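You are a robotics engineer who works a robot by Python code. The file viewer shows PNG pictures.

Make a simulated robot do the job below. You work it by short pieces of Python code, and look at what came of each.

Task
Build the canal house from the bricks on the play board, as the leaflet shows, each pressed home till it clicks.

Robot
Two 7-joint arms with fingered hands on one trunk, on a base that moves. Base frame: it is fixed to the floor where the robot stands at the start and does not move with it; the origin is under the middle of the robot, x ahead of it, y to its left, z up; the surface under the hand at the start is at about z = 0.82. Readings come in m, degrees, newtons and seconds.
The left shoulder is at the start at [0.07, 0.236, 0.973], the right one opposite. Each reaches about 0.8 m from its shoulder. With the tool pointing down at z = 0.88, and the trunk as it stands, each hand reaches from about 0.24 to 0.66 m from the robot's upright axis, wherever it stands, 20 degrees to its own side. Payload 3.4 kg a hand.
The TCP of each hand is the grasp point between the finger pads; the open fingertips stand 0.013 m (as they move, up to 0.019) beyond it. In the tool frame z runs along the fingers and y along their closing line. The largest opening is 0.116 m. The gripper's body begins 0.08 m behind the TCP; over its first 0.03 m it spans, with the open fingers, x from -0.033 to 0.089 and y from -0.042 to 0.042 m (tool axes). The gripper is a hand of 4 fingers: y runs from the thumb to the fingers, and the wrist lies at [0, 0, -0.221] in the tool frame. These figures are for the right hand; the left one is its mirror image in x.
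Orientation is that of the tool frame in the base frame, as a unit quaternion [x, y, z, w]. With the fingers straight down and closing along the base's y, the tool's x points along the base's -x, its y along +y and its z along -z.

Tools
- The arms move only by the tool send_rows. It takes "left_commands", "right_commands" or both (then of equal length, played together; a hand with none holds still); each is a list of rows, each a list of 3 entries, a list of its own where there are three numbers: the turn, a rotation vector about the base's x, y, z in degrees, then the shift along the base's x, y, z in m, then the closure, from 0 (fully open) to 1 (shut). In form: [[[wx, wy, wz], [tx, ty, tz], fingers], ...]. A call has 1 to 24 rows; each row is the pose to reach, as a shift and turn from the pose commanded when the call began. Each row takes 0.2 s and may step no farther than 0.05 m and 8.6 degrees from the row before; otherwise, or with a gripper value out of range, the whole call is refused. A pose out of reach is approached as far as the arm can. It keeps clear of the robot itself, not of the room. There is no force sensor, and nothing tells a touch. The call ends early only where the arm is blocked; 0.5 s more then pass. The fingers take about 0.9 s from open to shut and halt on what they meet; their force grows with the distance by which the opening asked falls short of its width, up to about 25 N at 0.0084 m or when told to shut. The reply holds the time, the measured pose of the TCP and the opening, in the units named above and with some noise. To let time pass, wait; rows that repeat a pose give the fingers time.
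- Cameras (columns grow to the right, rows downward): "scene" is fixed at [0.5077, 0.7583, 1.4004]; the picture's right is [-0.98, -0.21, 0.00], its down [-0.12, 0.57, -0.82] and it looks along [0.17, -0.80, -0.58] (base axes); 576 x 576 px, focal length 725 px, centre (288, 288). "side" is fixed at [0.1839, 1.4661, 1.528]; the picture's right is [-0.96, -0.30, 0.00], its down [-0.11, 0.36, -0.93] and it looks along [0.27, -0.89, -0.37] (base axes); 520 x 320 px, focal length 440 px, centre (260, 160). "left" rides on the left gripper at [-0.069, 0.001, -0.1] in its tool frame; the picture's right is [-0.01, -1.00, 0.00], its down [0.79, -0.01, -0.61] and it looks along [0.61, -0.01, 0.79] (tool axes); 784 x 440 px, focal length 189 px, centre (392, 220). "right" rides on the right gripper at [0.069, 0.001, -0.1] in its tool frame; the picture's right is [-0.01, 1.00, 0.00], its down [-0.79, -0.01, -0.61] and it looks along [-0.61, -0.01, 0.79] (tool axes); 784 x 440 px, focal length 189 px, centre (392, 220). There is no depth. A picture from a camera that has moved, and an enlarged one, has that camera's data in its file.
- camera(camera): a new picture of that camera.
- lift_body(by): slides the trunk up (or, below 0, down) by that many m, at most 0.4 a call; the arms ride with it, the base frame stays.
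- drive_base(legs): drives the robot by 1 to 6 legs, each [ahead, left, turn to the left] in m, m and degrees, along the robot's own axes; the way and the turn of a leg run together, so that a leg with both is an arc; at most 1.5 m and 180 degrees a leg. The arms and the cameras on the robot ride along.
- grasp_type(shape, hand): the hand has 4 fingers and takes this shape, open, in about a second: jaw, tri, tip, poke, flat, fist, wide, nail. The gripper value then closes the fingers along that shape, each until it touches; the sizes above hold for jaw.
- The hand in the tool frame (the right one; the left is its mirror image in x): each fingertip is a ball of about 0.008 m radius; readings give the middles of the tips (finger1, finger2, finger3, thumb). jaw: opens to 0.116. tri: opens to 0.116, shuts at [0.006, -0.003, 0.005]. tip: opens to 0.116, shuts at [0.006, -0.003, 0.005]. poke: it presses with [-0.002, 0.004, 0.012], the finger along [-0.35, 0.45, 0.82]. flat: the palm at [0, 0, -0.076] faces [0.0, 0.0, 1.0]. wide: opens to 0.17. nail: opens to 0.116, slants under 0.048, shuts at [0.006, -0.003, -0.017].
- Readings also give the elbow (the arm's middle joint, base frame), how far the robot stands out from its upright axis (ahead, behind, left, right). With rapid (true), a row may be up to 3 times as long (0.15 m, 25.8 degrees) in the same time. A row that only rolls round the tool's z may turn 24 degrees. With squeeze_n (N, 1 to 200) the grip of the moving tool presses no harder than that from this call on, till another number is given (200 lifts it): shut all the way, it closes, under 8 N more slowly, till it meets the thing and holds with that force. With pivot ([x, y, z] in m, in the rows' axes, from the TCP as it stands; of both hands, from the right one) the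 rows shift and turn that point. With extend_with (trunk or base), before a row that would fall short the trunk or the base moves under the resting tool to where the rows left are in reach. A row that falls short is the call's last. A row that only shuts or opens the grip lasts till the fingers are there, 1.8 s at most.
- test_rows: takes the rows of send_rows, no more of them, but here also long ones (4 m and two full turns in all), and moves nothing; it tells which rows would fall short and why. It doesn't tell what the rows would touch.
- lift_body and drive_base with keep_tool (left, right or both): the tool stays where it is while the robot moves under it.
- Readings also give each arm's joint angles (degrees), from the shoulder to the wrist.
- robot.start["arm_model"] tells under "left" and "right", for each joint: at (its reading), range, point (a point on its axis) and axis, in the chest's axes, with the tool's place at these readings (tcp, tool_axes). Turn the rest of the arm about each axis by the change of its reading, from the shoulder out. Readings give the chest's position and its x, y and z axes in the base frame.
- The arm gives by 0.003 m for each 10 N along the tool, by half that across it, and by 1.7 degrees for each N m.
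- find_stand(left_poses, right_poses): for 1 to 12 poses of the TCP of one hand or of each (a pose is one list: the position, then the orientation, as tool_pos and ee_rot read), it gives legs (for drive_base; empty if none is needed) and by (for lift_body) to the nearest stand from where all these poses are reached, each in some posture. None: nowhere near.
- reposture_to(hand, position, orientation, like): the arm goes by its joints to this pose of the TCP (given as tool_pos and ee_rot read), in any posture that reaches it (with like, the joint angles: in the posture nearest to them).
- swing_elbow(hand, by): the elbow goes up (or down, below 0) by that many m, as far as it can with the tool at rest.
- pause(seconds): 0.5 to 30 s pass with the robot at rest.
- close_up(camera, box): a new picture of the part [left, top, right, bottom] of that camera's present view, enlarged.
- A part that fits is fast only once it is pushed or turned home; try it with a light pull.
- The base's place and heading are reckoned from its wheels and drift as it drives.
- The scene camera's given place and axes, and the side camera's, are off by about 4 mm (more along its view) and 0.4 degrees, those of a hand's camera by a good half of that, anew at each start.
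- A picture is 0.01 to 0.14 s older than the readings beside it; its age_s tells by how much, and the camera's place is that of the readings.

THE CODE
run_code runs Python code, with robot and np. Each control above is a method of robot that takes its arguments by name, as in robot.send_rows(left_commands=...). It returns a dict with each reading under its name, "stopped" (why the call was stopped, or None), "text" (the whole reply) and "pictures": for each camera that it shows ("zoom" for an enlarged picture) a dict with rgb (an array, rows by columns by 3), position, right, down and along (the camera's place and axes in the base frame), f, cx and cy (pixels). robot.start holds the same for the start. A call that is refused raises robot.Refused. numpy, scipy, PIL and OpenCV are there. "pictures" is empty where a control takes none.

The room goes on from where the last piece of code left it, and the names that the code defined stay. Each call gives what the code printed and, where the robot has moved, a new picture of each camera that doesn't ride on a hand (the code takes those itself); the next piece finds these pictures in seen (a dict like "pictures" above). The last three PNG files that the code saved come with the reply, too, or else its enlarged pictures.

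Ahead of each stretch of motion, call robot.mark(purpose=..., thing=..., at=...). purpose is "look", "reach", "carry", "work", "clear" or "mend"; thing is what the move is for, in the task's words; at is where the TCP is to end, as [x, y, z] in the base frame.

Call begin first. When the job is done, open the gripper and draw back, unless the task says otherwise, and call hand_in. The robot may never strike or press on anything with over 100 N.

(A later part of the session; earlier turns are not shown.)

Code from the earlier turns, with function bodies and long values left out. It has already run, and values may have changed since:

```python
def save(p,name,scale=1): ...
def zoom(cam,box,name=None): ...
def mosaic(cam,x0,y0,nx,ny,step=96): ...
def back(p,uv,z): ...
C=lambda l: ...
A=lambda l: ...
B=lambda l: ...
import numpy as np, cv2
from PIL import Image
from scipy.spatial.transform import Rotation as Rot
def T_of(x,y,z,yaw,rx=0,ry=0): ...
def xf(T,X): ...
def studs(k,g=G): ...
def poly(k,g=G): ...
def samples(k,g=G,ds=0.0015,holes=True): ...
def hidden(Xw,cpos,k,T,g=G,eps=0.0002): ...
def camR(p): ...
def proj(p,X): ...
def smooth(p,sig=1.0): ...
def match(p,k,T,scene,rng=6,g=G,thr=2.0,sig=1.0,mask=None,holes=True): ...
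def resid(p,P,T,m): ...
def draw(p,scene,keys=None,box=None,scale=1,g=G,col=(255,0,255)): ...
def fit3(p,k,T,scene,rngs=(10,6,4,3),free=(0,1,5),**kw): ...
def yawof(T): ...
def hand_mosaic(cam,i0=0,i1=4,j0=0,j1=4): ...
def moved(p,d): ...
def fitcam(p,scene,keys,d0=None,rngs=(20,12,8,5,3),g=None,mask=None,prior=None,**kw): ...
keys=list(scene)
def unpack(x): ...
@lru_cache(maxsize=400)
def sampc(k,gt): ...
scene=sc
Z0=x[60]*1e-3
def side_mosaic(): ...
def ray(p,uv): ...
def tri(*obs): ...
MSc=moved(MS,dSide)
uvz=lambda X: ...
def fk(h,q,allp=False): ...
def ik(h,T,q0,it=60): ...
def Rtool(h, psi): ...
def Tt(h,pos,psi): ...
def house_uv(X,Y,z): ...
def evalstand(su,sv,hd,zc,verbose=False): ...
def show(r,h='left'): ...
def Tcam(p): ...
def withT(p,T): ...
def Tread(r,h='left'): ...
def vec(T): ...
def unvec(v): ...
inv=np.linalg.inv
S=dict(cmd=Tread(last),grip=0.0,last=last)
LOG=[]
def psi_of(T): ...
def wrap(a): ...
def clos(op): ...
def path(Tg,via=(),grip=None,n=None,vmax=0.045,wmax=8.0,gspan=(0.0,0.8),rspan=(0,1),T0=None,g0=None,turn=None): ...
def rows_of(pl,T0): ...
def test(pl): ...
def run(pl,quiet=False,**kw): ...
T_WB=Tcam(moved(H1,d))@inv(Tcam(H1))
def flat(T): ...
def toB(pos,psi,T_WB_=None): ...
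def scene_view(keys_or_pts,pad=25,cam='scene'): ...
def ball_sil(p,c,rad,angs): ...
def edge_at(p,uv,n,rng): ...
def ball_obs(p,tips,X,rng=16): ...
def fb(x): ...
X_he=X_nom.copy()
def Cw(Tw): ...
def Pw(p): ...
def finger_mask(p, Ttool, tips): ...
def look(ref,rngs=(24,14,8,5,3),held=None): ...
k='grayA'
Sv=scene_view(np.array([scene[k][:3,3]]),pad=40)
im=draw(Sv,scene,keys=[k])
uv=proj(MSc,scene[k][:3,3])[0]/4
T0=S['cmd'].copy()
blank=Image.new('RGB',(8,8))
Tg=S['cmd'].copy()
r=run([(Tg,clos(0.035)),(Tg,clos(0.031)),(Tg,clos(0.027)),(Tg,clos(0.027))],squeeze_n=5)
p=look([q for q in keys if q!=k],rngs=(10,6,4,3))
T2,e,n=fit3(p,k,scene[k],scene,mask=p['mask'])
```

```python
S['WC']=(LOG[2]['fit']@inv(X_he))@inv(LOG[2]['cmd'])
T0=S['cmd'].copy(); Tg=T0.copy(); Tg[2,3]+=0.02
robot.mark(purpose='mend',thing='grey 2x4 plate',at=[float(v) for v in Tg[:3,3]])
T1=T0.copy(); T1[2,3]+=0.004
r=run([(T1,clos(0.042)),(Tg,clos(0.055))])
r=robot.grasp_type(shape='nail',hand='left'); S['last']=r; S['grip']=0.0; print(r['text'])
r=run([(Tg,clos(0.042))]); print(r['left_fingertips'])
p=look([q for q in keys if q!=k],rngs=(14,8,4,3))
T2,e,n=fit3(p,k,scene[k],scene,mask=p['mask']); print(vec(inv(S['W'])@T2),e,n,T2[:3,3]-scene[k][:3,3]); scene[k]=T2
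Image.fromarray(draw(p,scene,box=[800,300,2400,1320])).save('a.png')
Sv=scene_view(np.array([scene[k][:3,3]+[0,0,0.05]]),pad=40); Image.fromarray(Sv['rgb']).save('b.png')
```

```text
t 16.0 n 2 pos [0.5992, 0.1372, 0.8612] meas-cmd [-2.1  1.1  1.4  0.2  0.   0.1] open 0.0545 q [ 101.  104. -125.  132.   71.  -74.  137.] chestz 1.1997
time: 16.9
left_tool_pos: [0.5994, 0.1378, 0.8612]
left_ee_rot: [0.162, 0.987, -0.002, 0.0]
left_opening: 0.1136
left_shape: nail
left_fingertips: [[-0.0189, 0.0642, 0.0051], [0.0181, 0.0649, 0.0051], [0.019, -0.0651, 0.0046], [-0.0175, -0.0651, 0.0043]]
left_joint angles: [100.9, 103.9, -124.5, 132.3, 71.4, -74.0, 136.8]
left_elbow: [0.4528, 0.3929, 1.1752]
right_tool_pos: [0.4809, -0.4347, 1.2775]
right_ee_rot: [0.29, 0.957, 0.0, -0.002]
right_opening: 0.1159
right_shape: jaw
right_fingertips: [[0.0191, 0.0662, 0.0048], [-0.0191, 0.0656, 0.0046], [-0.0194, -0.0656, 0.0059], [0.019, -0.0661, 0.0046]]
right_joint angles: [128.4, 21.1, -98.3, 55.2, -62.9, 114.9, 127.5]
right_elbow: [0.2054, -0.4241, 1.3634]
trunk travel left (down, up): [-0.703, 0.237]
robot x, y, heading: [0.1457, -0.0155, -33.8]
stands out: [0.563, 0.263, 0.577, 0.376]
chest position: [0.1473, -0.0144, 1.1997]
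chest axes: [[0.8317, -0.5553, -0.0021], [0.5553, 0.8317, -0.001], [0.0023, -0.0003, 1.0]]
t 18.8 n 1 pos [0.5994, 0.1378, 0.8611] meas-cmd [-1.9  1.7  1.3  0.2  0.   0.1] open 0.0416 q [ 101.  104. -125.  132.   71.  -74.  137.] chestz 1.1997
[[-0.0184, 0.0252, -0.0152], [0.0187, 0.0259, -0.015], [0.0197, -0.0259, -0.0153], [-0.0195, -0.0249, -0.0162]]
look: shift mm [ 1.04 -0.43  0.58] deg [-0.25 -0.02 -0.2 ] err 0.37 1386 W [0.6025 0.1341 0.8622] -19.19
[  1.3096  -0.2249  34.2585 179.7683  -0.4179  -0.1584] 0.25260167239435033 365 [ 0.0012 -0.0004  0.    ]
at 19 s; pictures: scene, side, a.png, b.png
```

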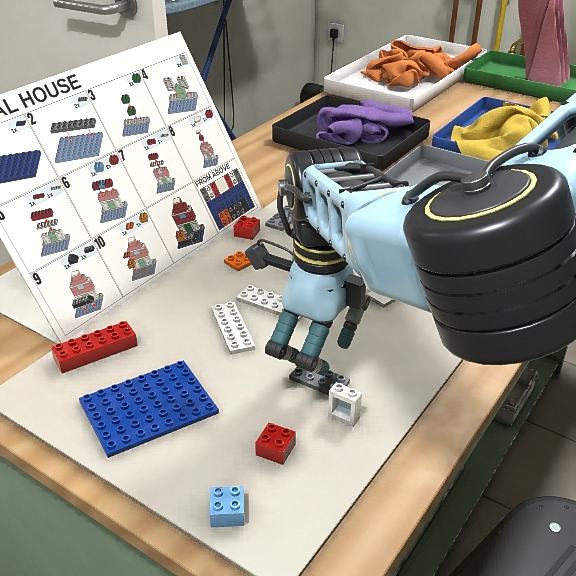

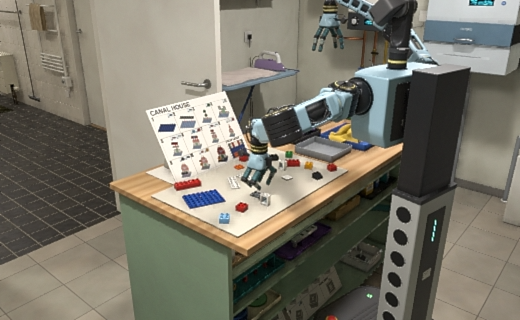

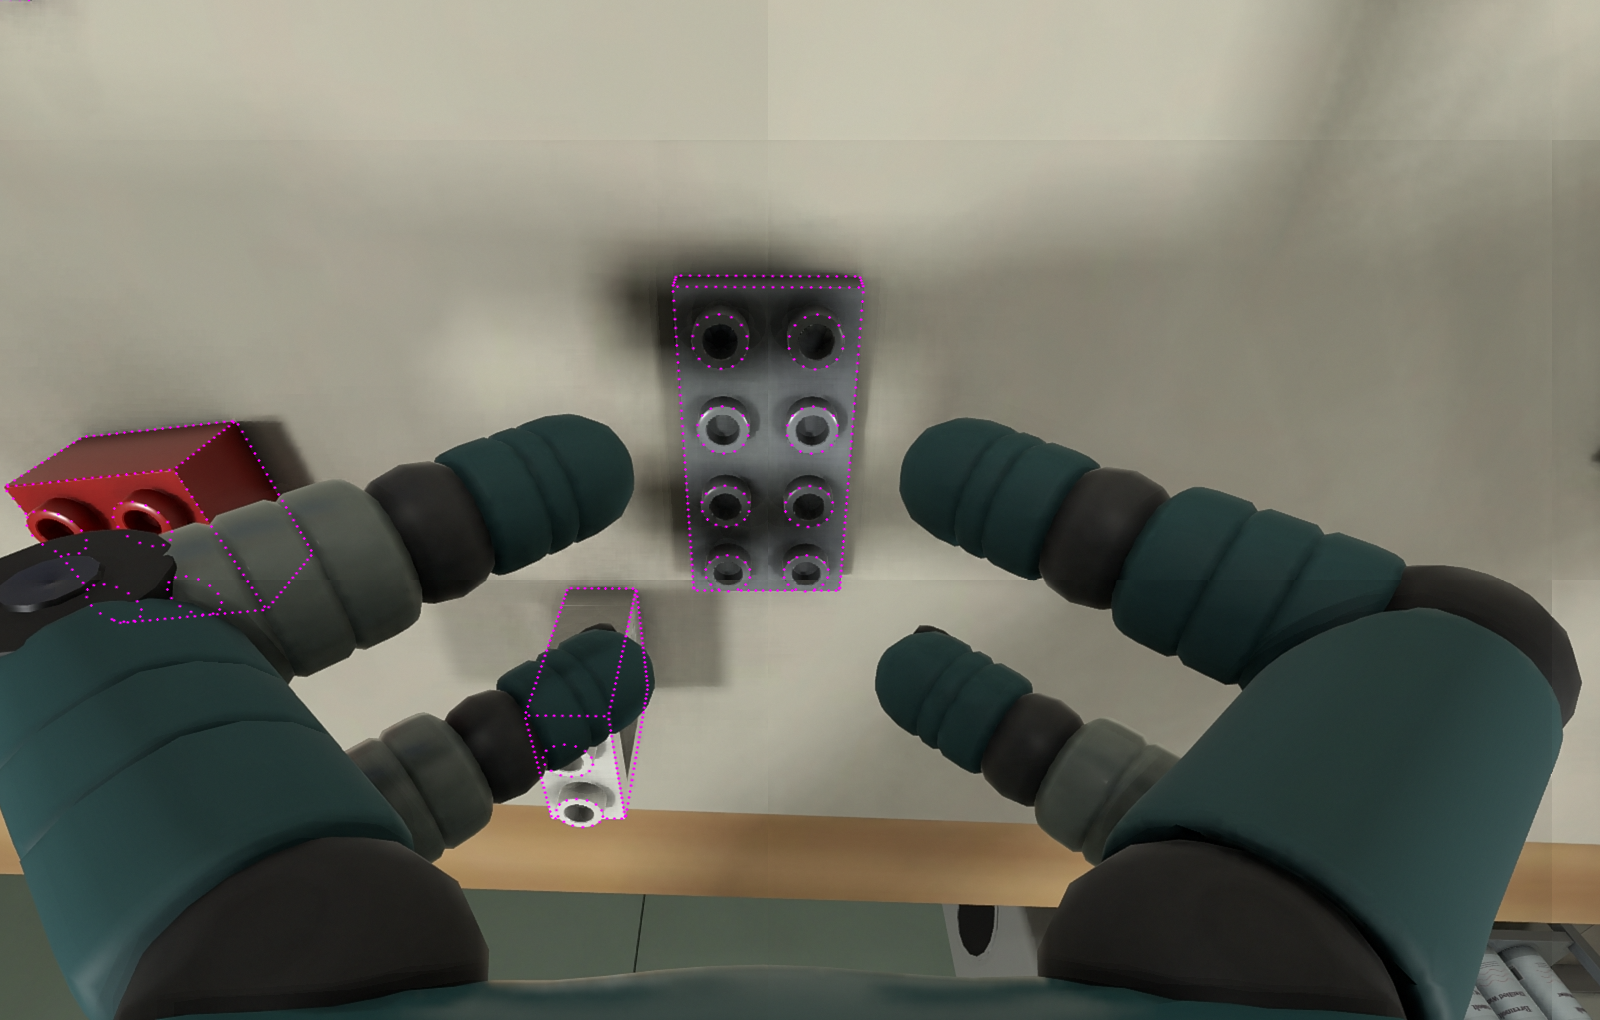

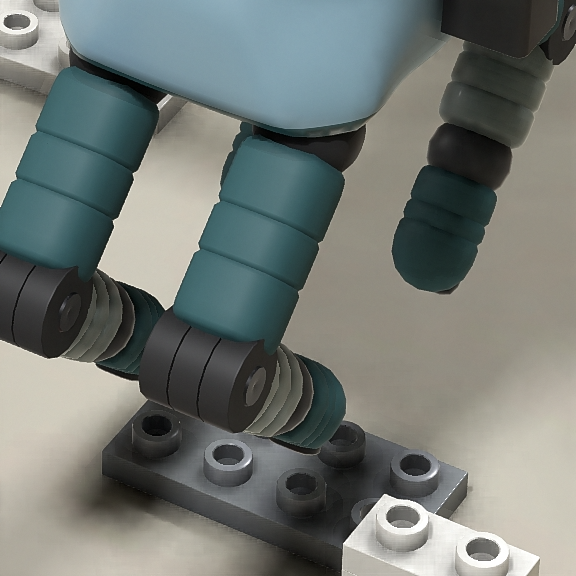

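```python
def finger_mask(p,Ttool,tips):
    m=np.zeros(p['rgb'].shape[:2],np.uint8)
    for t in tips:
        t=np.array(t); sg=np.sign(t[1]) if abs(t[1])>1e-4 else 1
        rt=np.array([np.sign(t[0])*0.019,sg*0.026,-0.085])
        dv=(t-rt)[1:]; D=np.linalg.norm(dv); l1,l2=0.0505,0.0508
        a=(l1*l1-l2*l2+D*D)/(2*D); h=np.sqrt(max(l1*l1-a*a,0)); e=dv/D; nrm=np.array([e[1],-e[0]])*sg
        kn=np.r_[(t[0]+rt[0])/2,rt[1:]+a*e+h*nrm]
        for a,b,ra,rb in ((t,kn,0.009,0.0125),(kn,rt,0.0135,0.0135)):
            for s in np.linspace(0,1,9):
                c=xf(Ttool,(a+(b-a)*s)[None])[0]
                uv=ball_sil(p,c,ra+(rb-ra)*s,np.arange(0,360,20.))
                cv2.fillConvexPoly(m,np.round(uv).astype(np.int32),1)
    h,w=m.shape
    return lambda uv,Xw: m[np.clip(uv[:,1].astype(int),0,h-1),np.clip(uv[:,0].astype(int),0,w-1)]>0
Tg=Cw(Tt('left',scene[k][:3,3]+[0,0,-0.0075],yawof(scene[k])-180))
robot.mark(purpose='reach',thing='grey 2x4 plate',at=[float(v) for v in Tg[:3,3]])
r=run(path(Tg,n=4)); print(r['left_fingertips'])
WC0=S['WC'].copy()
p=look([q for q in keys],rngs=(14,8,4,3))
T2,e,n=fit3(p,k,scene[k],scene,mask=p['mask']); print(vec(inv(S['W'])@T2),e,n,T2[:3,3]-scene[k][:3,3]); scene[k]=T2
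Image.fromarray(draw(p,scene,box=[1100,500,2100,1200])).save('a.png')
Sv=scene_view(np.array([scene[k][:3,3]+[0,0,0.02]]),pad=40); Image.fromarray(Sv['rgb']).resize((1000,1000),Image.LANCZOS).save('b.png')
```

```text
t 20.1 n 4 pos [0.5961, 0.1369, 0.8217] meas-cmd [-3.8  0.9  3.6  0.1 -0.  -0.2] open 0.0412 q [  97.   99. -129.  128.   68.  -65.  140.] chestz 1.1993
[[-0.0189, 0.0272, -0.0153], [0.0187, 0.0264, -0.0166], [0.0189, -0.027, -0.0146], [-0.0196, -0.0258, -0.0149]]
look: shift mm [ 0.23 -0.59 -0.17] deg [ 0.1  -0.    0.09] err 0.6 836 W [0.5984 0.1341 0.8231] -18.84
[  -2.9496    0.9672   -4.887  -179.9029    0.0622   -0.0485] 0.7608428968097671 326 [ 0.0003 -0.0002  0.    ]
at 20 s; pictures: scene, side, a.png, b.png
```

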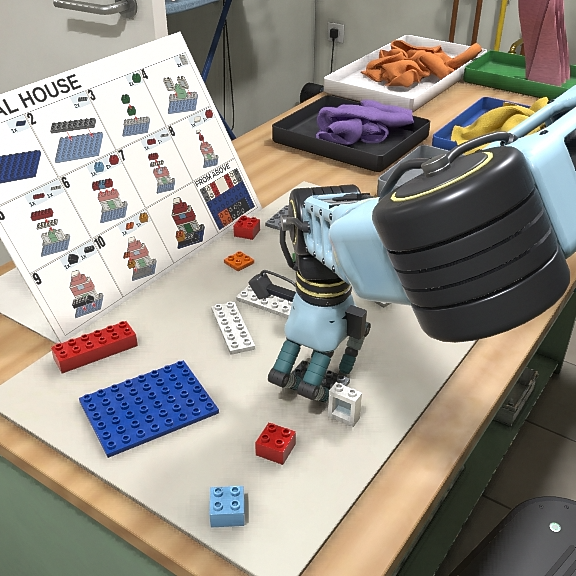

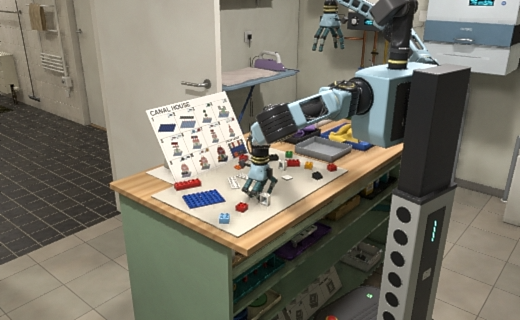

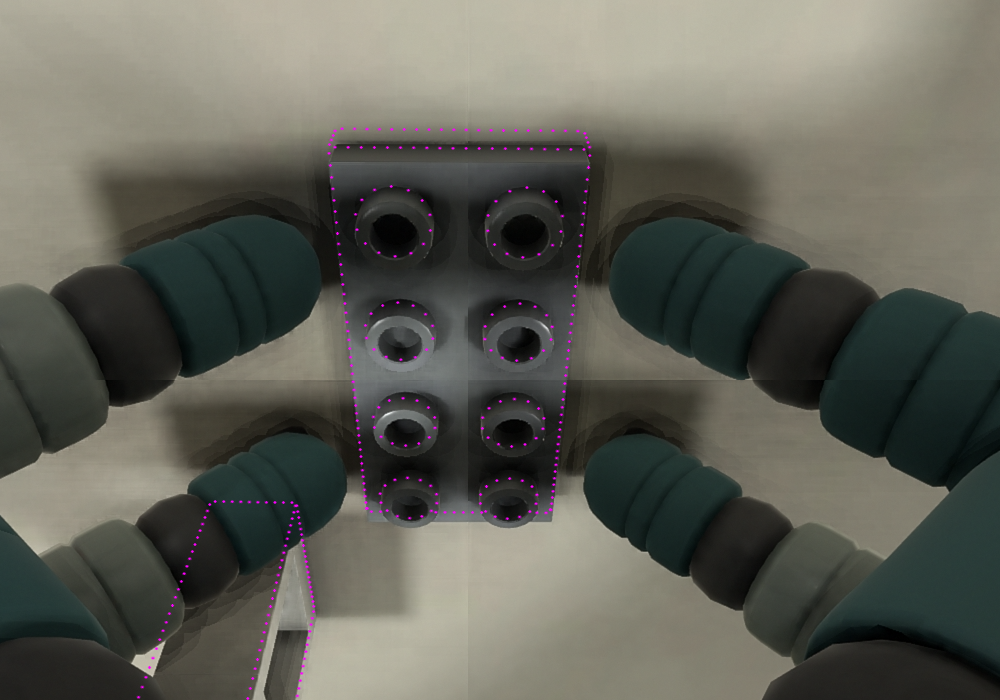

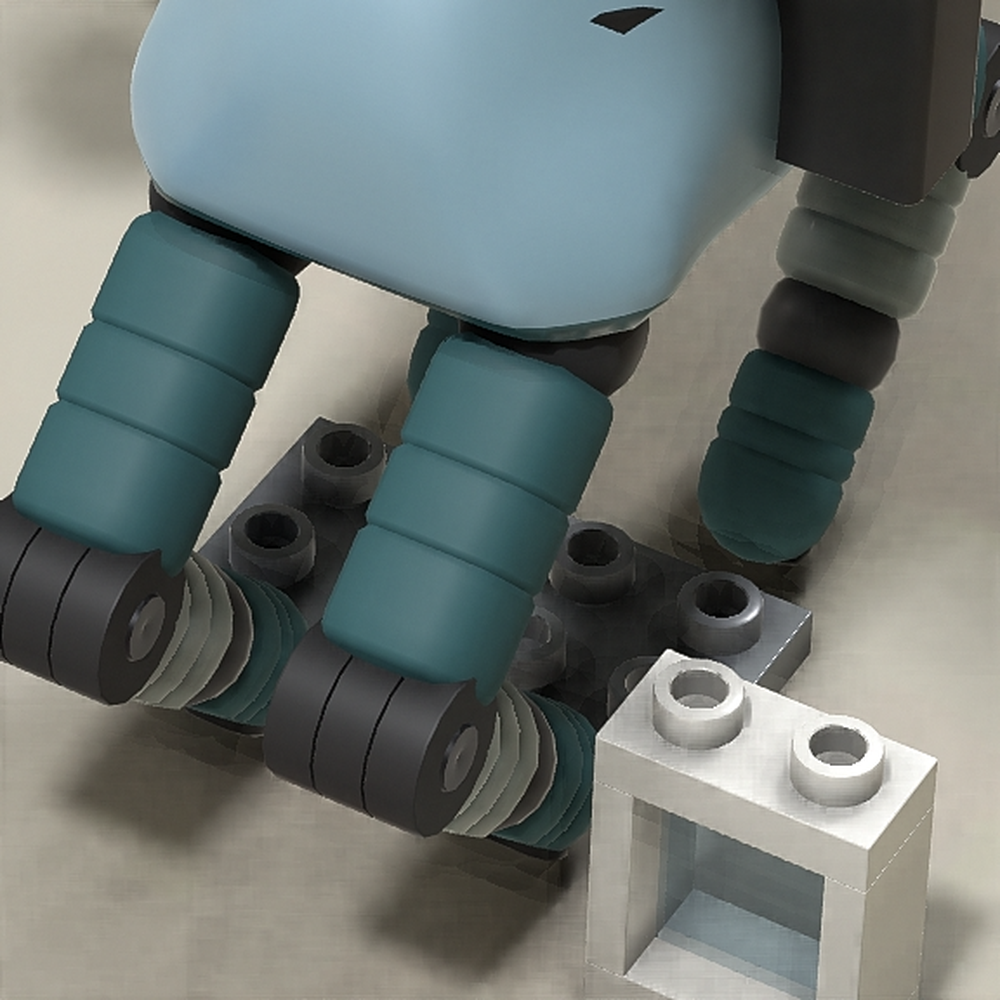

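```python
S['WC']=WC0
Tg=S['cmd'].copy(); Tg[2,3]+=0.0012
robot.mark(purpose='reach',thing='grey 2x4 plate',at=[float(v) for v in Tg[:3,3]])
r=run([(Tg,1.0)],squeeze_n=5); print(r['left_fingertips'])
robot.mark(purpose='carry',thing='grey 2x4 plate',at=[float(v) for v in Tg[:3,3]+[0,0,0.024]])
pl=[]
for dz in (0.006,0.014,0.022):
    T=Tg.copy(); T[2,3]+=dz; pl.append((T,1.0))
r=run(pl); print(r['left_fingertips'])
p=look([q for q in keys if q!=k],rngs=(14,8,4,3))
Image.fromarray(draw(p,scene,box=[1100,500,2100,1200])).save('a.png')
Sv=scene_view(np.array([scene[k][:3,3]+[0,0,0.03]]),pad=40); Image.fromarray(Sv['rgb']).resize((1000,1000),Image.LANCZOS).save('b.png')
```

```text
t 20.8 n 1 pos [0.5961, 0.1374, 0.8197] meas-cmd [-3.8  1.4  0.4 -0.  -0.  -0.2] open 0.0257 q [  97.   99. -129.  128.   67.  -65.  140.] chestz 1.2
[[-0.0189, 0.0204, -0.0167], [0.019, 0.0209, -0.0174], [0.0195, -0.0222, -0.0174], [-0.0193, -0.0195, -0.0179]]
t 21.9 n 3 pos [0.5978, 0.1375, 0.8425] meas-cmd [-2.1  1.5  1.2 -0.  -0.  -0.3] open 0.016 q [  98.  102. -126.  131.   70.  -70.  138.] chestz 1.2001
[[-0.0192, 0.0166, -0.017], [0.0193, 0.0161, -0.0168], [0.0191, -0.0176, -0.0168], [-0.0187, -0.015, -0.0181]]
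look: shift mm [-0.45  0.32 -0.44] deg [-0.3  -0.05 -0.3 ] err 0.38 1142 W [0.601  0.1343 0.8431] -19.22
at 22 s; pictures: scene, side, a.png, b.png
```

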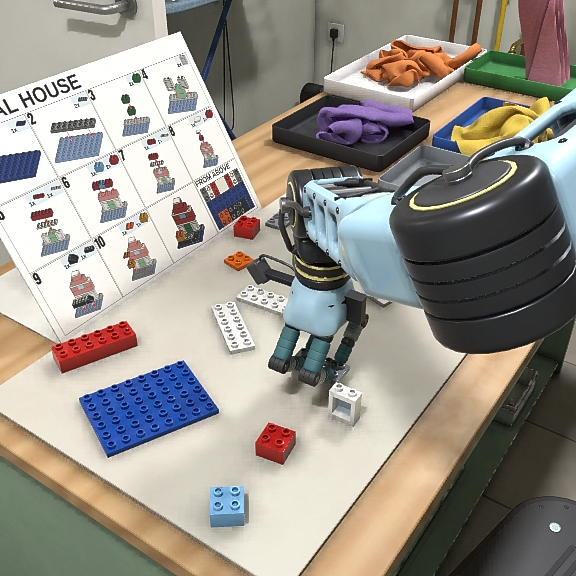

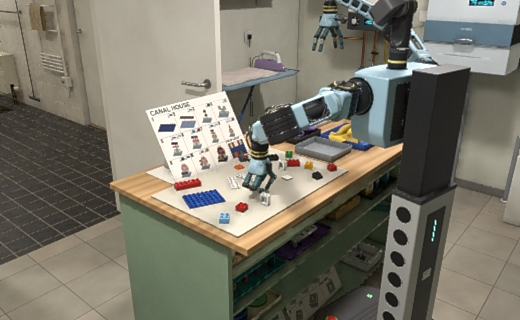

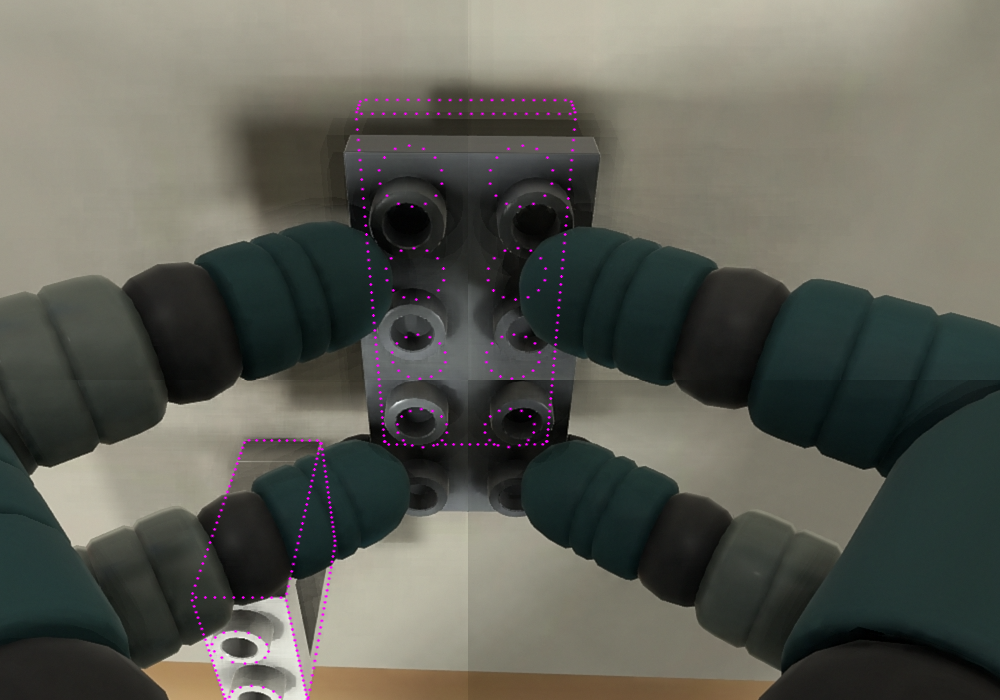

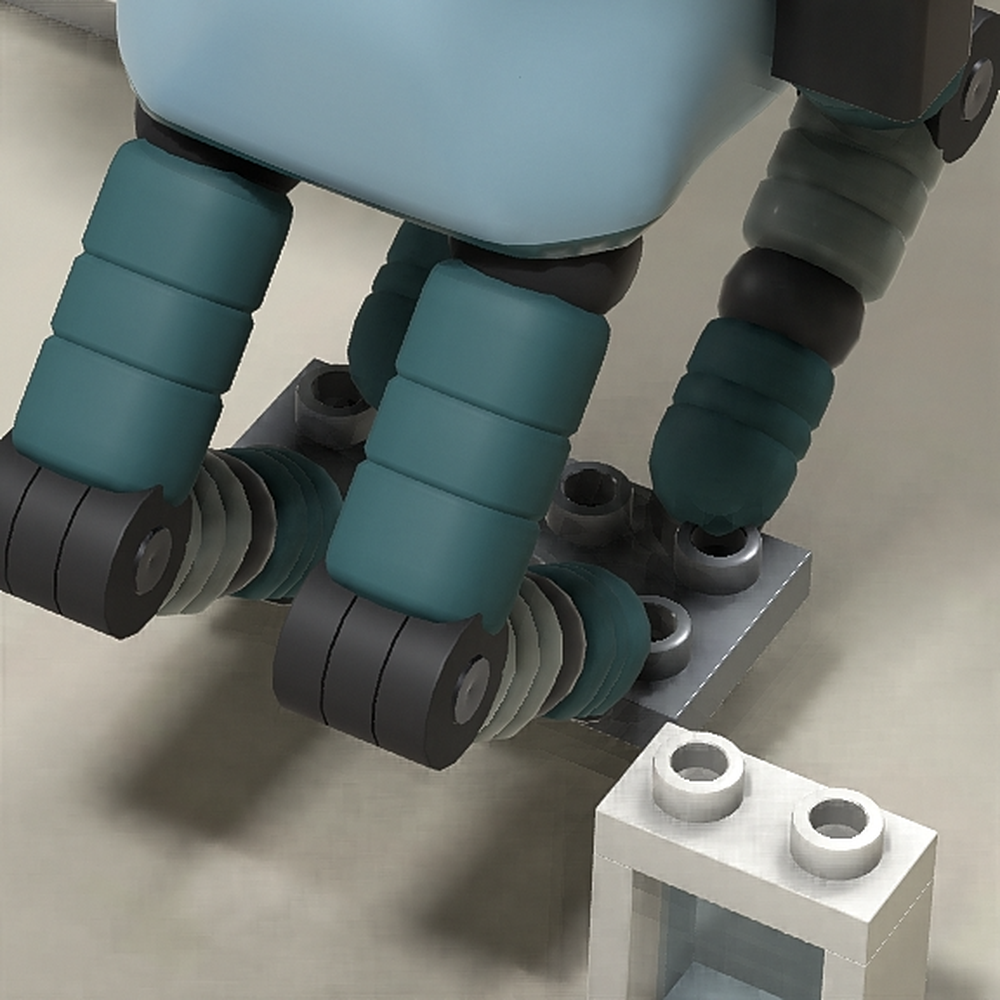

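```python
def grads(p,sig=1.5):
    key='gr%g'%sig
    if key not in p:
        im=smooth(p,sig); p[key]=np.concatenate([cv2.Sobel(im,cv2.CV_32F,1,0)/8,cv2.Sobel(im,cv2.CV_32F,0,1)/8],2)
    return p[key]
def vis_samples(p,k,T,scene_,mask=None):
    P,D,K=samples(k); Xw=xf(T,P); cpos=np.asarray(p['position'],float)
    vis=~hidden(Xw,cpos,k,T)&(((Xw-cpos)@camR(p)[:,2])>0.01)
    for kk,TT in scene_.items():
        if kk!=k and np.linalg.norm(TT[:3,3]-T[:3,3])<0.2: vis&=~hidden(Xw,cpos,kk,TT,eps=0.00015)
    uv=proj(p,Xw); h,w=p['rgb'].shape[:2]; vis&=(uv[:,0]>5)&(uv[:,0]<w-5)&(uv[:,1]>5)&(uv[:,1]<h-5)
    if mask is not None: vis&=~mask(uv,Xw)
    t=proj(p,Xw+1e-4*D@T[:3,:3].T)-uv; t/=np.linalg.norm(t,axis=1)[:,None]+1e-12
    return Xw[vis],np.c_[-t[:,1],t[:,0]][vis]
def score_shifts(p,Xw,n,shifts,sig=1.5):
    g=grads(p,sig); h,w=g.shape[:2]; Rc=camR(p); Xc=(Xw-p['position'])@Rc; out=[]
    for ch in np.array_split(shifts,max(1,len(shifts)*len(Xw)//400000)):
        Y=Xc[None]+(ch@Rc)[:,None]
        u=np.clip((p['f']*Y[...,0]/Y[...,2]+p['cx']).astype(int),0,w-1); v=np.clip((p['f']*Y[...,1]/Y[...,2]+p['cy']).astype(int),0,h-1)
        gg=g[v,u]; a=gg[...,:3]*n[None,:,0,None]+gg[...,3:]*n[None,:,1,None]; b=gg[...,:3]*n[None,:,1,None]-gg[...,3:]*n[None,:,0,None]
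        out.append(np.sqrt(np.clip(np.linalg.norm(a,axis=2)-np.linalg.norm(b,axis=2),0,6)).mean(1))
    return np.concatenate(out)
def grid(rx,ry,rz,st):
    a=lambda r:np.arange(-round(r/st),round(r/st)+1)*st
    return np.stack(np.meshgrid(a(rx),a(ry),a(rz),indexing='ij'),-1).reshape(-1,3)
def locate(p,k,T,scene_,R=(0.003,0.003,0.003),st=0.0005,yaws=(0,),free=(0,1,2,3,4,5),mask='auto',rngs=(6,4,3,2)):
    mask=p.get('mask') if mask=='auto' else mask
    smooth(p); sh=grid(*R,st); best=(-1,None)
    for ya in yaws:
        T1=T.copy(); T1[:3,:3]=Rot.from_euler('z',ya,degrees=True).as_matrix()@T[:3,:3]
        Xw,n=vis_samples(p,k,T1,scene_,mask)
        s=score_shifts(p,Xw,n,sh); i=s.argmax()
        if s[i]>best[0]: T1[:3,3]+=sh[i]; best=(s[i],T1)
    T2,e,n=fit3(p,k,best[1],scene_,rngs=rngs,free=free,mask=mask)
    return T2,e,n
def tilt(T): return np.degrees(Rot.from_matrix(T[:3,:3]@Rot.from_euler('z',-yawof(T),degrees=True).as_matrix()).as_rotvec()[:2])
T1=scene[k].copy(); T1[2,3]+=0.018
T2,e,n=locate(p,k,T1,scene,R=(0.003,0.003,0.006)); print(vec(inv(S['W'])@T2),e,n,T2[:3,3]-scene[k][:3,3],tilt(T2))
T3,e,n=locate(Sv,k,T2,scene,R=(0.001,0.001,0.001),mask=finger_mask(Sv,S['W'],r['left_fingertips']),free=(0,2)); print(T3[:3,3]-T2[:3,3],e,n)
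S['hold']=inv(S['W'])@T2; scene[k]=T2
Image.fromarray(draw(p,scene,box=[1100,500,2100,1200])).save('a.png')
Image.fromarray(draw(Sv,scene,scale=1.7)).save('b.png')
```

```text
[ -1.7035  -0.5529  -3.3691 179.9173  -0.0746  -0.331 ] 0.27763761278388127 247 [ 0.0009 -0.0009  0.0185] [-0.1481  0.1178]
[-0.     -0.0005 -0.0006] 0.30131928344491815 114
at 22 s; pictures: a.png, b.png
```

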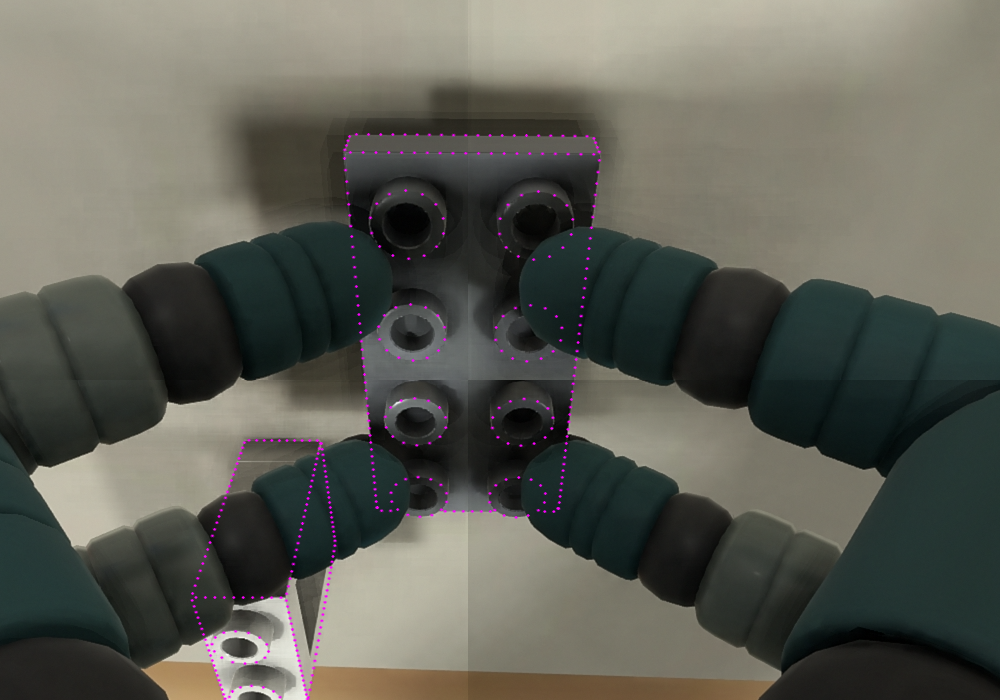

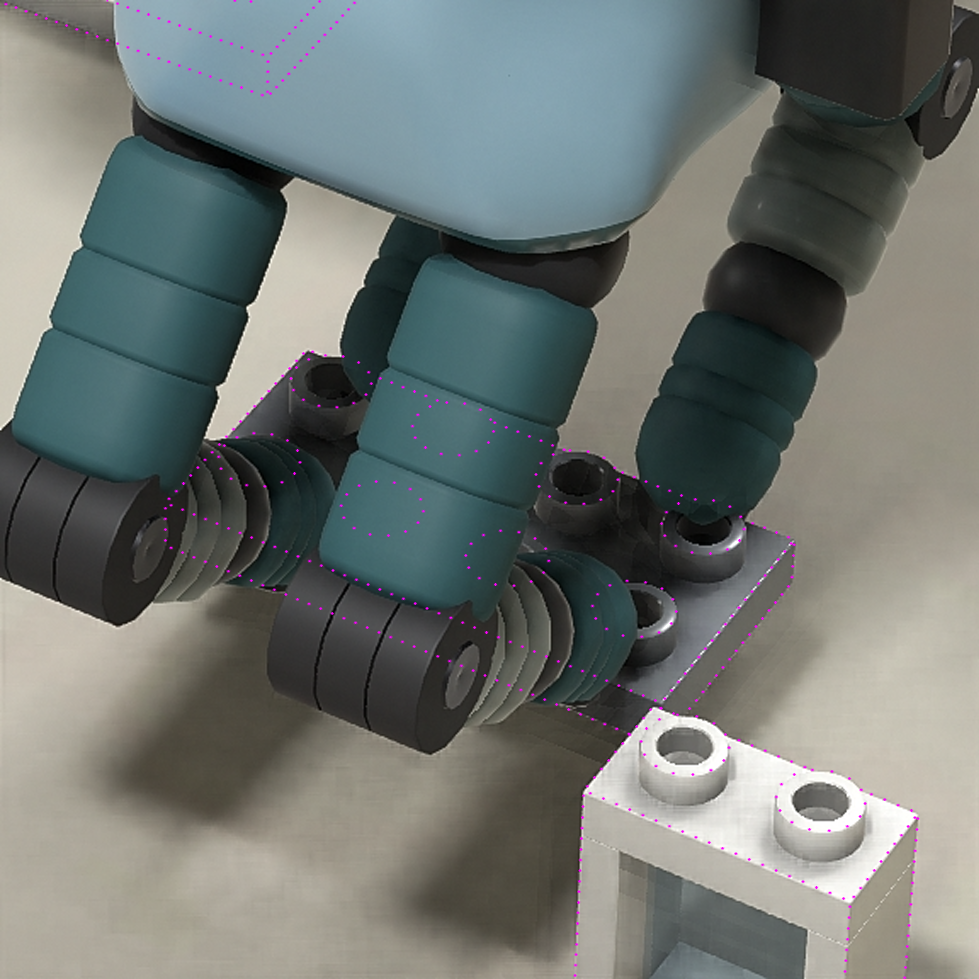

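```python
def goal(X,Y,lev,flip=0):
    return scene['base']@T_of(X*0.016,Y*0.016,lev*0.0064,np.radians(flip))
def tool_for(Tpart,dz=0):
    T=Tpart.copy(); T[2,3]+=dz; return T@inv(S['hold'])
def pick_flip(X,Y,lev,psi,step=180):
    c=[(abs(wrap(psi_of(tool_for(goal(X,Y,lev,f)))-psi)),f) for f in range(0,360,step)]
    return min(c)[1]
def far(Tw):
    """command pose for a world pose some way off: global yaw offset, latest position fix"""
    Rg=Rot.from_euler('z',S.get('yawoff',-0.5),degrees=True).as_matrix()
    T=np.eye(4); T[:3,:3]=Rg.T@Tw[:3,:3]; T[:3,3]=S['cmd0'][:3,3]+Rg.T@(Tw[:3,3]-S['W0'][:3,3]); return T
def fix(): S['cmd0']=S['cmd'].copy(); S['W0']=S['W'].copy()
fix()
PSI=yawof(scene['base']); print(PSI)
tgt=(-2,2,1,pick_flip(-2,2,1,PSI))
Tg=far(tool_for(goal(*tgt),0.011))
robot.mark(purpose='carry',thing='grey 2x4 plate',at=[float(v) for v in Tg[:3,3]-[0,0,0.011]])
c=S['cmd'][:3,3]
pl=path(Tg,via=[c+[0.02,0.005,0.022],(c+Tg[:3,3])/2+[0,0,0.035],Tg[:3,3]+[-0.01,-0.004,0.018]],rspan=(0.1,0.95)); print(len(pl),test(pl))
r=run(pl); print(r['left_fingertips'])
```

```text
-137.2792703758428
21 every row is in reach
left fingertips at the last pose, as now bent (base frame): [[0.82, 0.197, 0.858], [0.847, 0.223, 0.858], [0.824, 0.247, 0.858], [0.798, 0.22, 0.86]]
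t 26.5 n 21 pos [0.8234, 0.222, 0.842] meas-cmd [-0.6  1.3  1.8  0.1  0.2  0. ] open 0.016 q [  87.   76. -113.   68.  100.  -66.  -23.] chestz 1.1994
[[-0.0192, 0.0166, -0.017], [0.0193, 0.0161, -0.0168], [0.0191, -0.0176, -0.0168], [-0.0192, -0.0139, -0.018]]
at 26 s; pictures: scene, side
```

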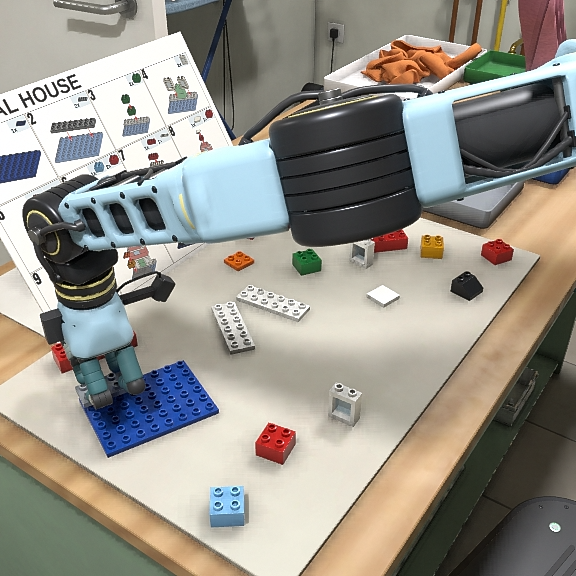

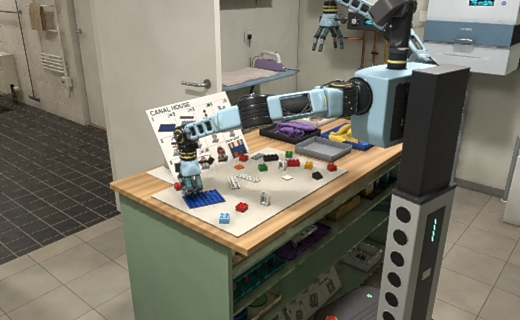

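```python
built=['base']
def look(ref,held=None,R=0.0035,rngs=(8,5,3,2),verbose=True):
    p=hand_mosaic('left',0,4,0,3); rep=Tcam(p); smooth(p); grads(p)
    Tw=S['WC']@S['cmd']; Tr=T_WB@Tread(S['last'])
    if np.linalg.norm(Tw[:3,3]-Tr[:3,3])>0.003: Tw[:3,3]=Tr[:3,3]
    p=withT(p,Tw@X_he); mk=finger_mask(p,Tw,S['last']['left_fingertips'])
    sc_=dict(scene)
    if held is not None: sc_[held]=Tw@S['hold']
    ref=[q for q in ref if q!=held]
    vs=[vis_samples(p,q,sc_[q],sc_,mk) for q in ref]; Xw=np.vstack([v[0] for v in vs]); nn=np.vstack([v[1] for v in vs])
    if len(Xw)>900: i=np.random.RandomState(0).choice(len(Xw),900,replace=False); Xw=Xw[i]; nn=nn[i]
    sh=grid(R,R,R,0.0005); b=sh[score_shifts(p,Xw,nn,sh).argmax()]
    if held is not None: sc_[held]=sc_[held].copy(); sc_[held][:3,3]-=b
    d,e,n=fitcam(p,sc_,ref,d0=np.r_[-b*1e3,0,0,0],rngs=rngs,mask=mk)
    p=moved(p,d); p['mask']=mk
    S['W']=Tcam(p)@inv(X_he); S['WC']=S['W']@inv(S['cmd']); S['pic']=p
    LOG.append(dict(cmd=S['cmd'].copy(),read=Tread(S['last']),rep=rep,fit=Tcam(p)))
    if verbose: print('look: shift mm',d[:3].round(2),'deg',np.degrees(d[3:]*1e-3).round(2),'err',round(e,2),n,'W',S['W'][:3,3],round(psi_of(S['W']),2),'W-read',((S['W'][:3,3]-Tr[:3,3])*1e3).round(1))
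    if held is not None:
        T2,e,n=locate(p,held,S['W']@S['hold'],{q:v for q,v in scene.items() if q!=held},R=(0.002,0.002,0.003))
        hd=inv(S['W'])@T2
        if verbose: print('held: moved in hand',((hd[:3,3]-S['hold'][:3,3])*1e3).round(2),'hold',(hd[:3,3]*1e3).round(2),'err',round(e,2),n)
        S['hold']=hd; scene[held]=T2
    return p
def rel(k,tgt):
    T=inv(goal(*tgt))@scene[k]; v=vec(T); 
    if tgt[3]: v[:3]=Rot.from_euler('z',tgt[3],degrees=True).apply(v[:3]); v[3:]=Rot.from_euler('z',tgt[3],degrees=True).apply(v[3:])
    return v.round(2)
p=look(['base'],held=k); print('rel',rel(k,tgt))
Image.fromarray(draw(p,scene,box=[800,0,2400,1200])).save('a.png')
def house_view(name='b.png',z=0.02,pad=55,ov=True,scale=1):
    Sv=scene_view(np.array([scene['base'][:3,3]+[0,0,0.0],scene['base'][:3,3]+[0,0,z]]),pad=pad)
    Image.fromarray(draw(Sv,scene,keys=None if ov else [],scale=scale)).save(name); return Sv
Sv=house_view()
```

```text
look: shift mm [ 1.46  1.4  -0.11] deg [0.13 0.21 0.33] err 0.31 847 W [0.827  0.2178 0.8421] -137.28 W-read [ 0.8  0.1 -1.3]
held: moved in hand [-0.21 -0.01 -0.12] hold [-1.91 -0.56 -3.49] err 0.3 246
rel [-1.23  0.26 11.24 -0.2  -0.01  0.12]
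at 26 s; pictures: a.png, b.png
```

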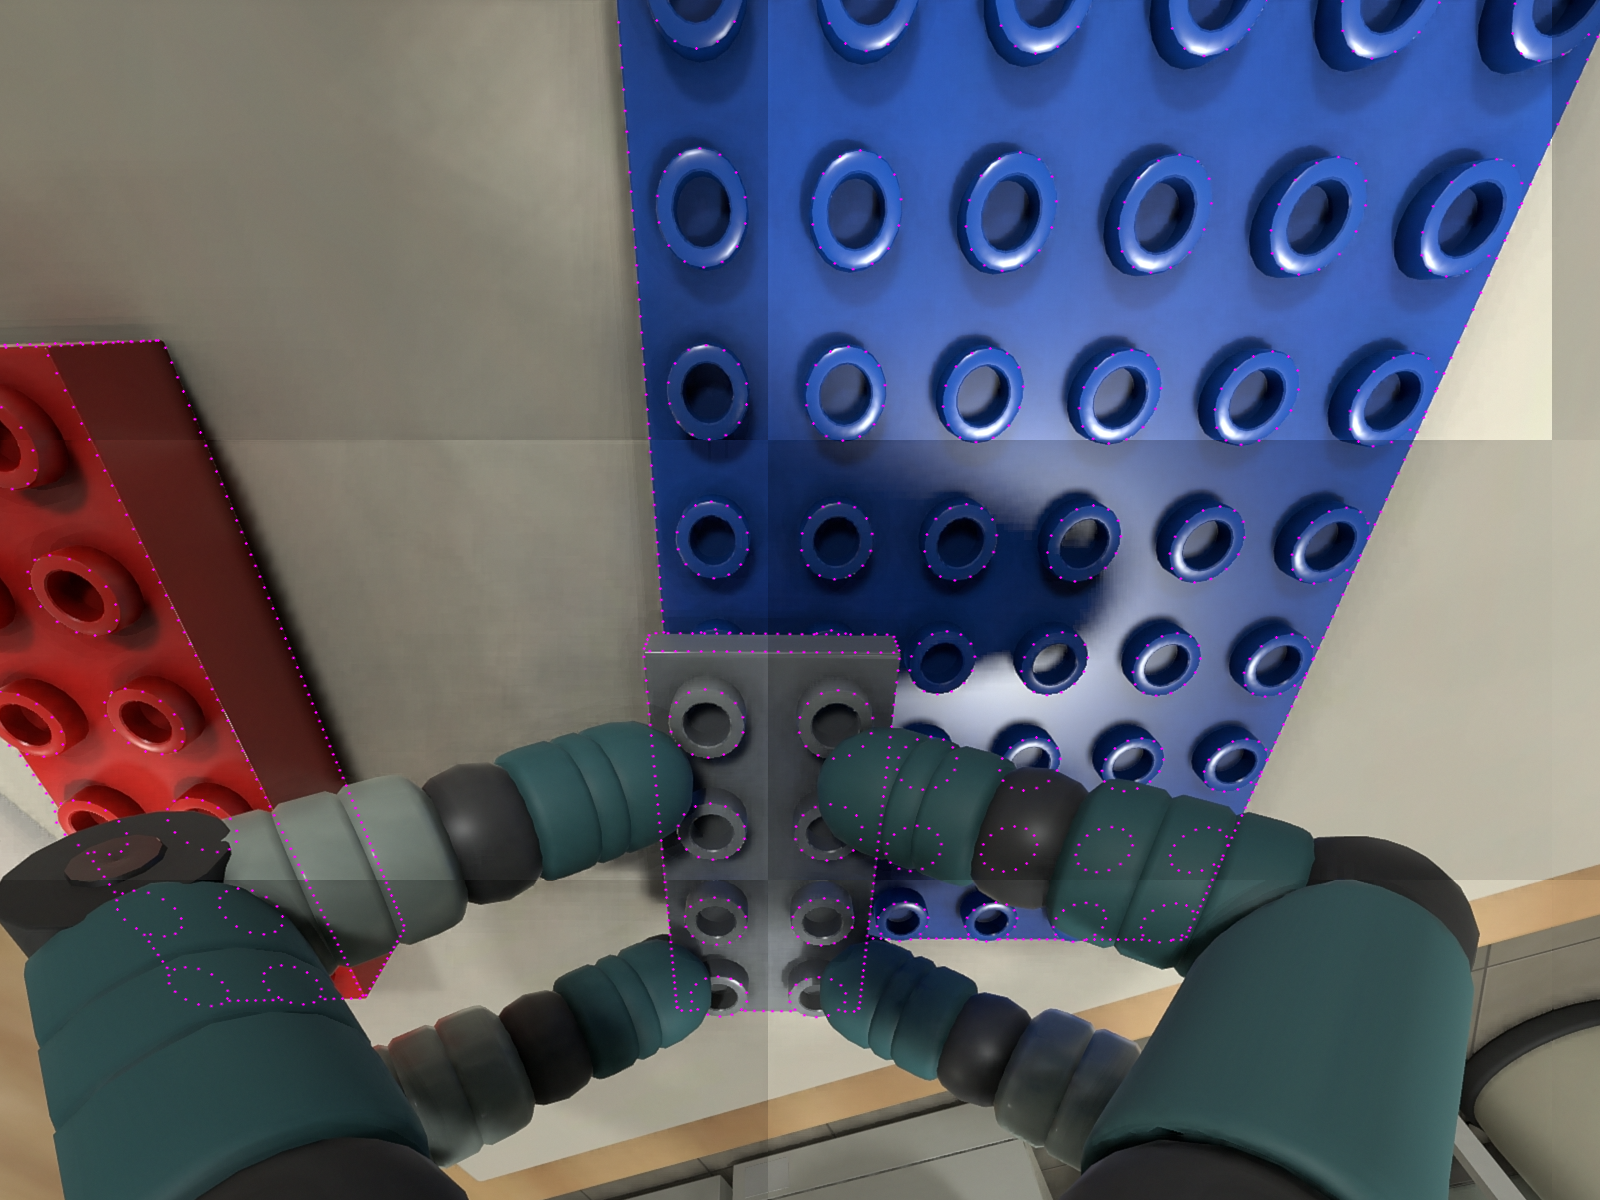

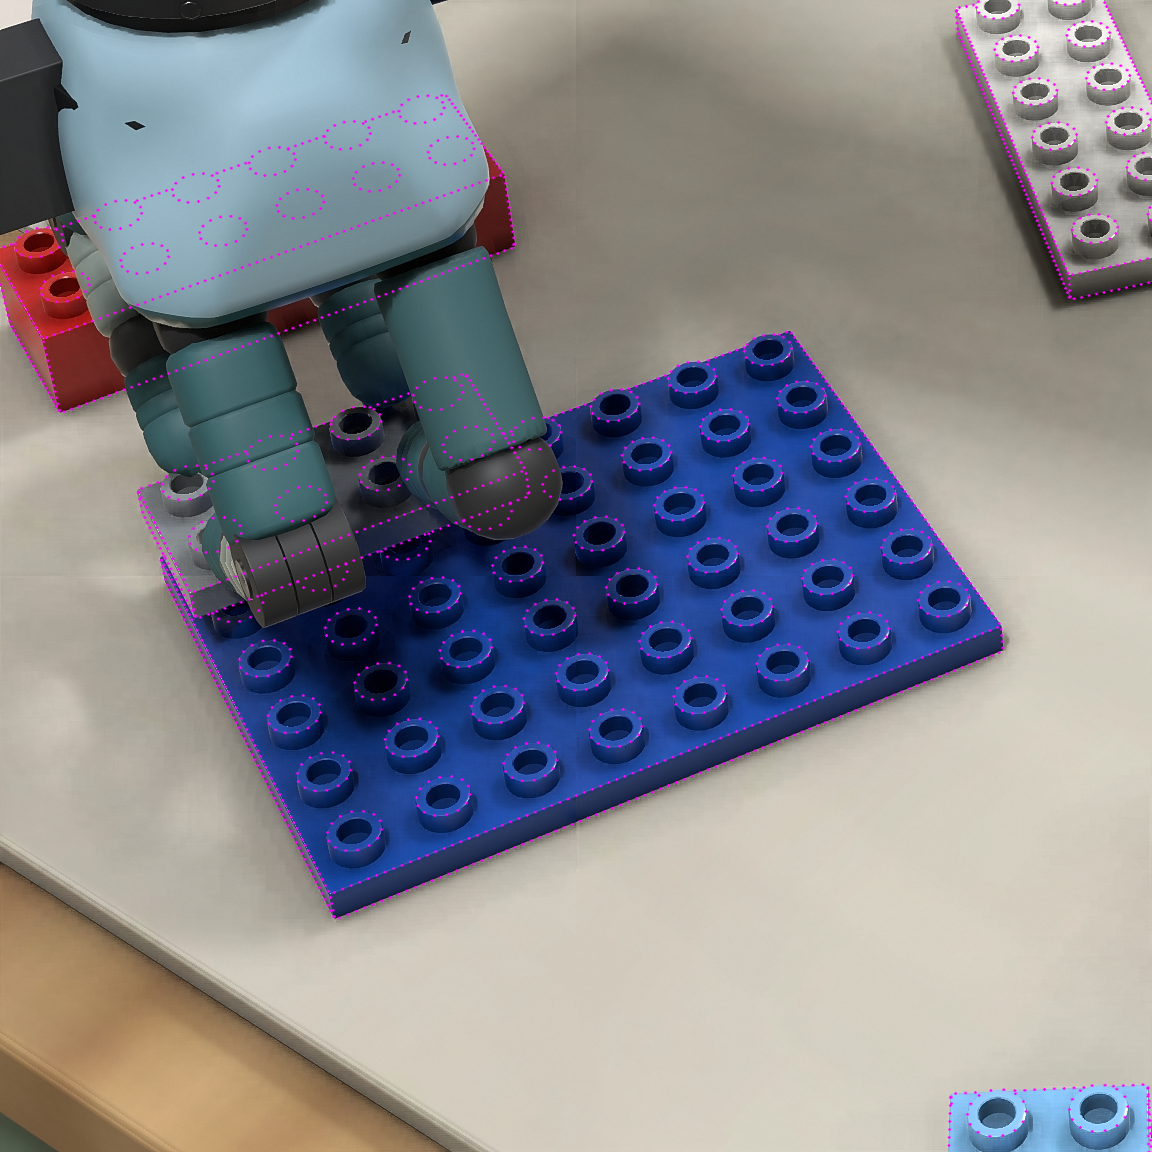

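```python
Tg=Cw(tool_for(goal(*tgt),0.0052))
r=run(path(Tg,n=2))
p=look(['base'],held=k); print('rel',rel(k,tgt))
blank.save('a.png')
```

```text
t 27.4 n 2 pos [0.8215, 0.2207, 0.8349] meas-cmd [-1.5  0.6  0.8  0.4  0.2  0.1] open 0.016 q [  86.   76. -113.   68.  100.  -65.  -23.] chestz 1.1994
look: shift mm [ 0.35 -1.08 -0.28] deg [0.18 0.13 0.19] err 0.3 809 W [0.8259 0.2166 0.8358] -137.21 W-read [ 1.6  0.1 -0.5]
held: moved in hand [ 0.02 -0.01  0.03] hold [-1.89 -0.57 -3.46] err 0.29 245
rel [ 0.41  0.43  4.93 -0.27  0.05  0.21]
at 27 s; pictures: scene, side, a.png
```

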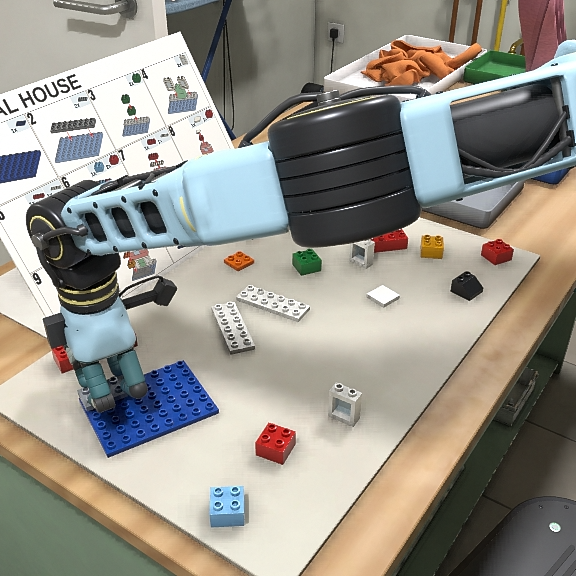

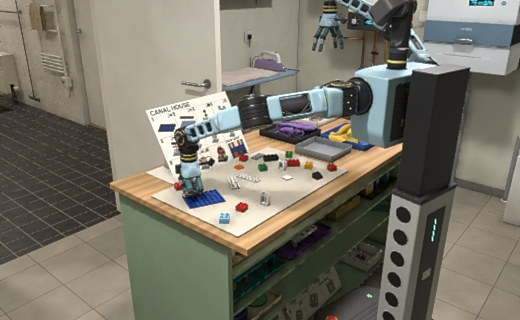

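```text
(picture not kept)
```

```python
def blend(Tgoal,f=0.6):
    """go to Tgoal in height, but take only part of the small lateral/angular correction"""
    T=S['cmd'].copy(); T[2,3]=Tgoal[2,3]; T[:2,3]+=f*(Tgoal[:2,3]-T[:2,3])
    T[:3,:3]=Rot.from_rotvec(f*Rot.from_matrix(Tgoal[:3,:3]@T[:3,:3].T).as_rotvec()).as_matrix()@T[:3,:3]; return T
Tg=blend(Cw(tool_for(goal(*tgt),-0.001)))
robot.mark(purpose='work',thing='press the grey 2x4 plate home',at=[float(v) for v in Tg[:3,3]])
WC0=S['WC'].copy()
r=run(path(Tg,n=3)); print(r['left_fingertips'])
p=look(['base'],held=k); print('rel',rel(k,tgt),'give',((S['W'][:3,3]-(WC0@S['cmd'])[:3,3])*1e3).round(1))
Image.fromarray(draw(p,scene,keys=[],box=[1200,500,2000,1100])).save('a.png')
Sv=house_view(pad=40,z=0,ov=False)
```

```text
t 28.5 n 3 pos [0.8205, 0.222, 0.8309] meas-cmd [-2.5  1.6  2.7 -0.1 -0.1 -0.1] open 0.0113 q [  85.   76. -112.   68.  100.  -64.  -24.] chestz 1.1992
[[-0.0187, 0.0111, -0.0203], [0.0199, 0.012, -0.0204], [0.0186, -0.0106, -0.0202], [-0.0192, -0.0107, -0.0203]]
look: shift mm [0.81 0.48 0.13] deg [-0.34 -0.49 -0.45] err 0.28 797 W [0.8253 0.2173 0.8326] -137.79 W-read [ 2.  -0.5  0.3]
held: moved in hand [ 0.48  0.51 -1.32] hold [-1.41 -0.06 -4.79] err 0.27 171
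rel [-0.08 -0.03  3.   -0.67  0.4  -0.03] give [-0.6  0.3  2.7]
at 28 s; pictures: scene, side, a.png, b.png
```

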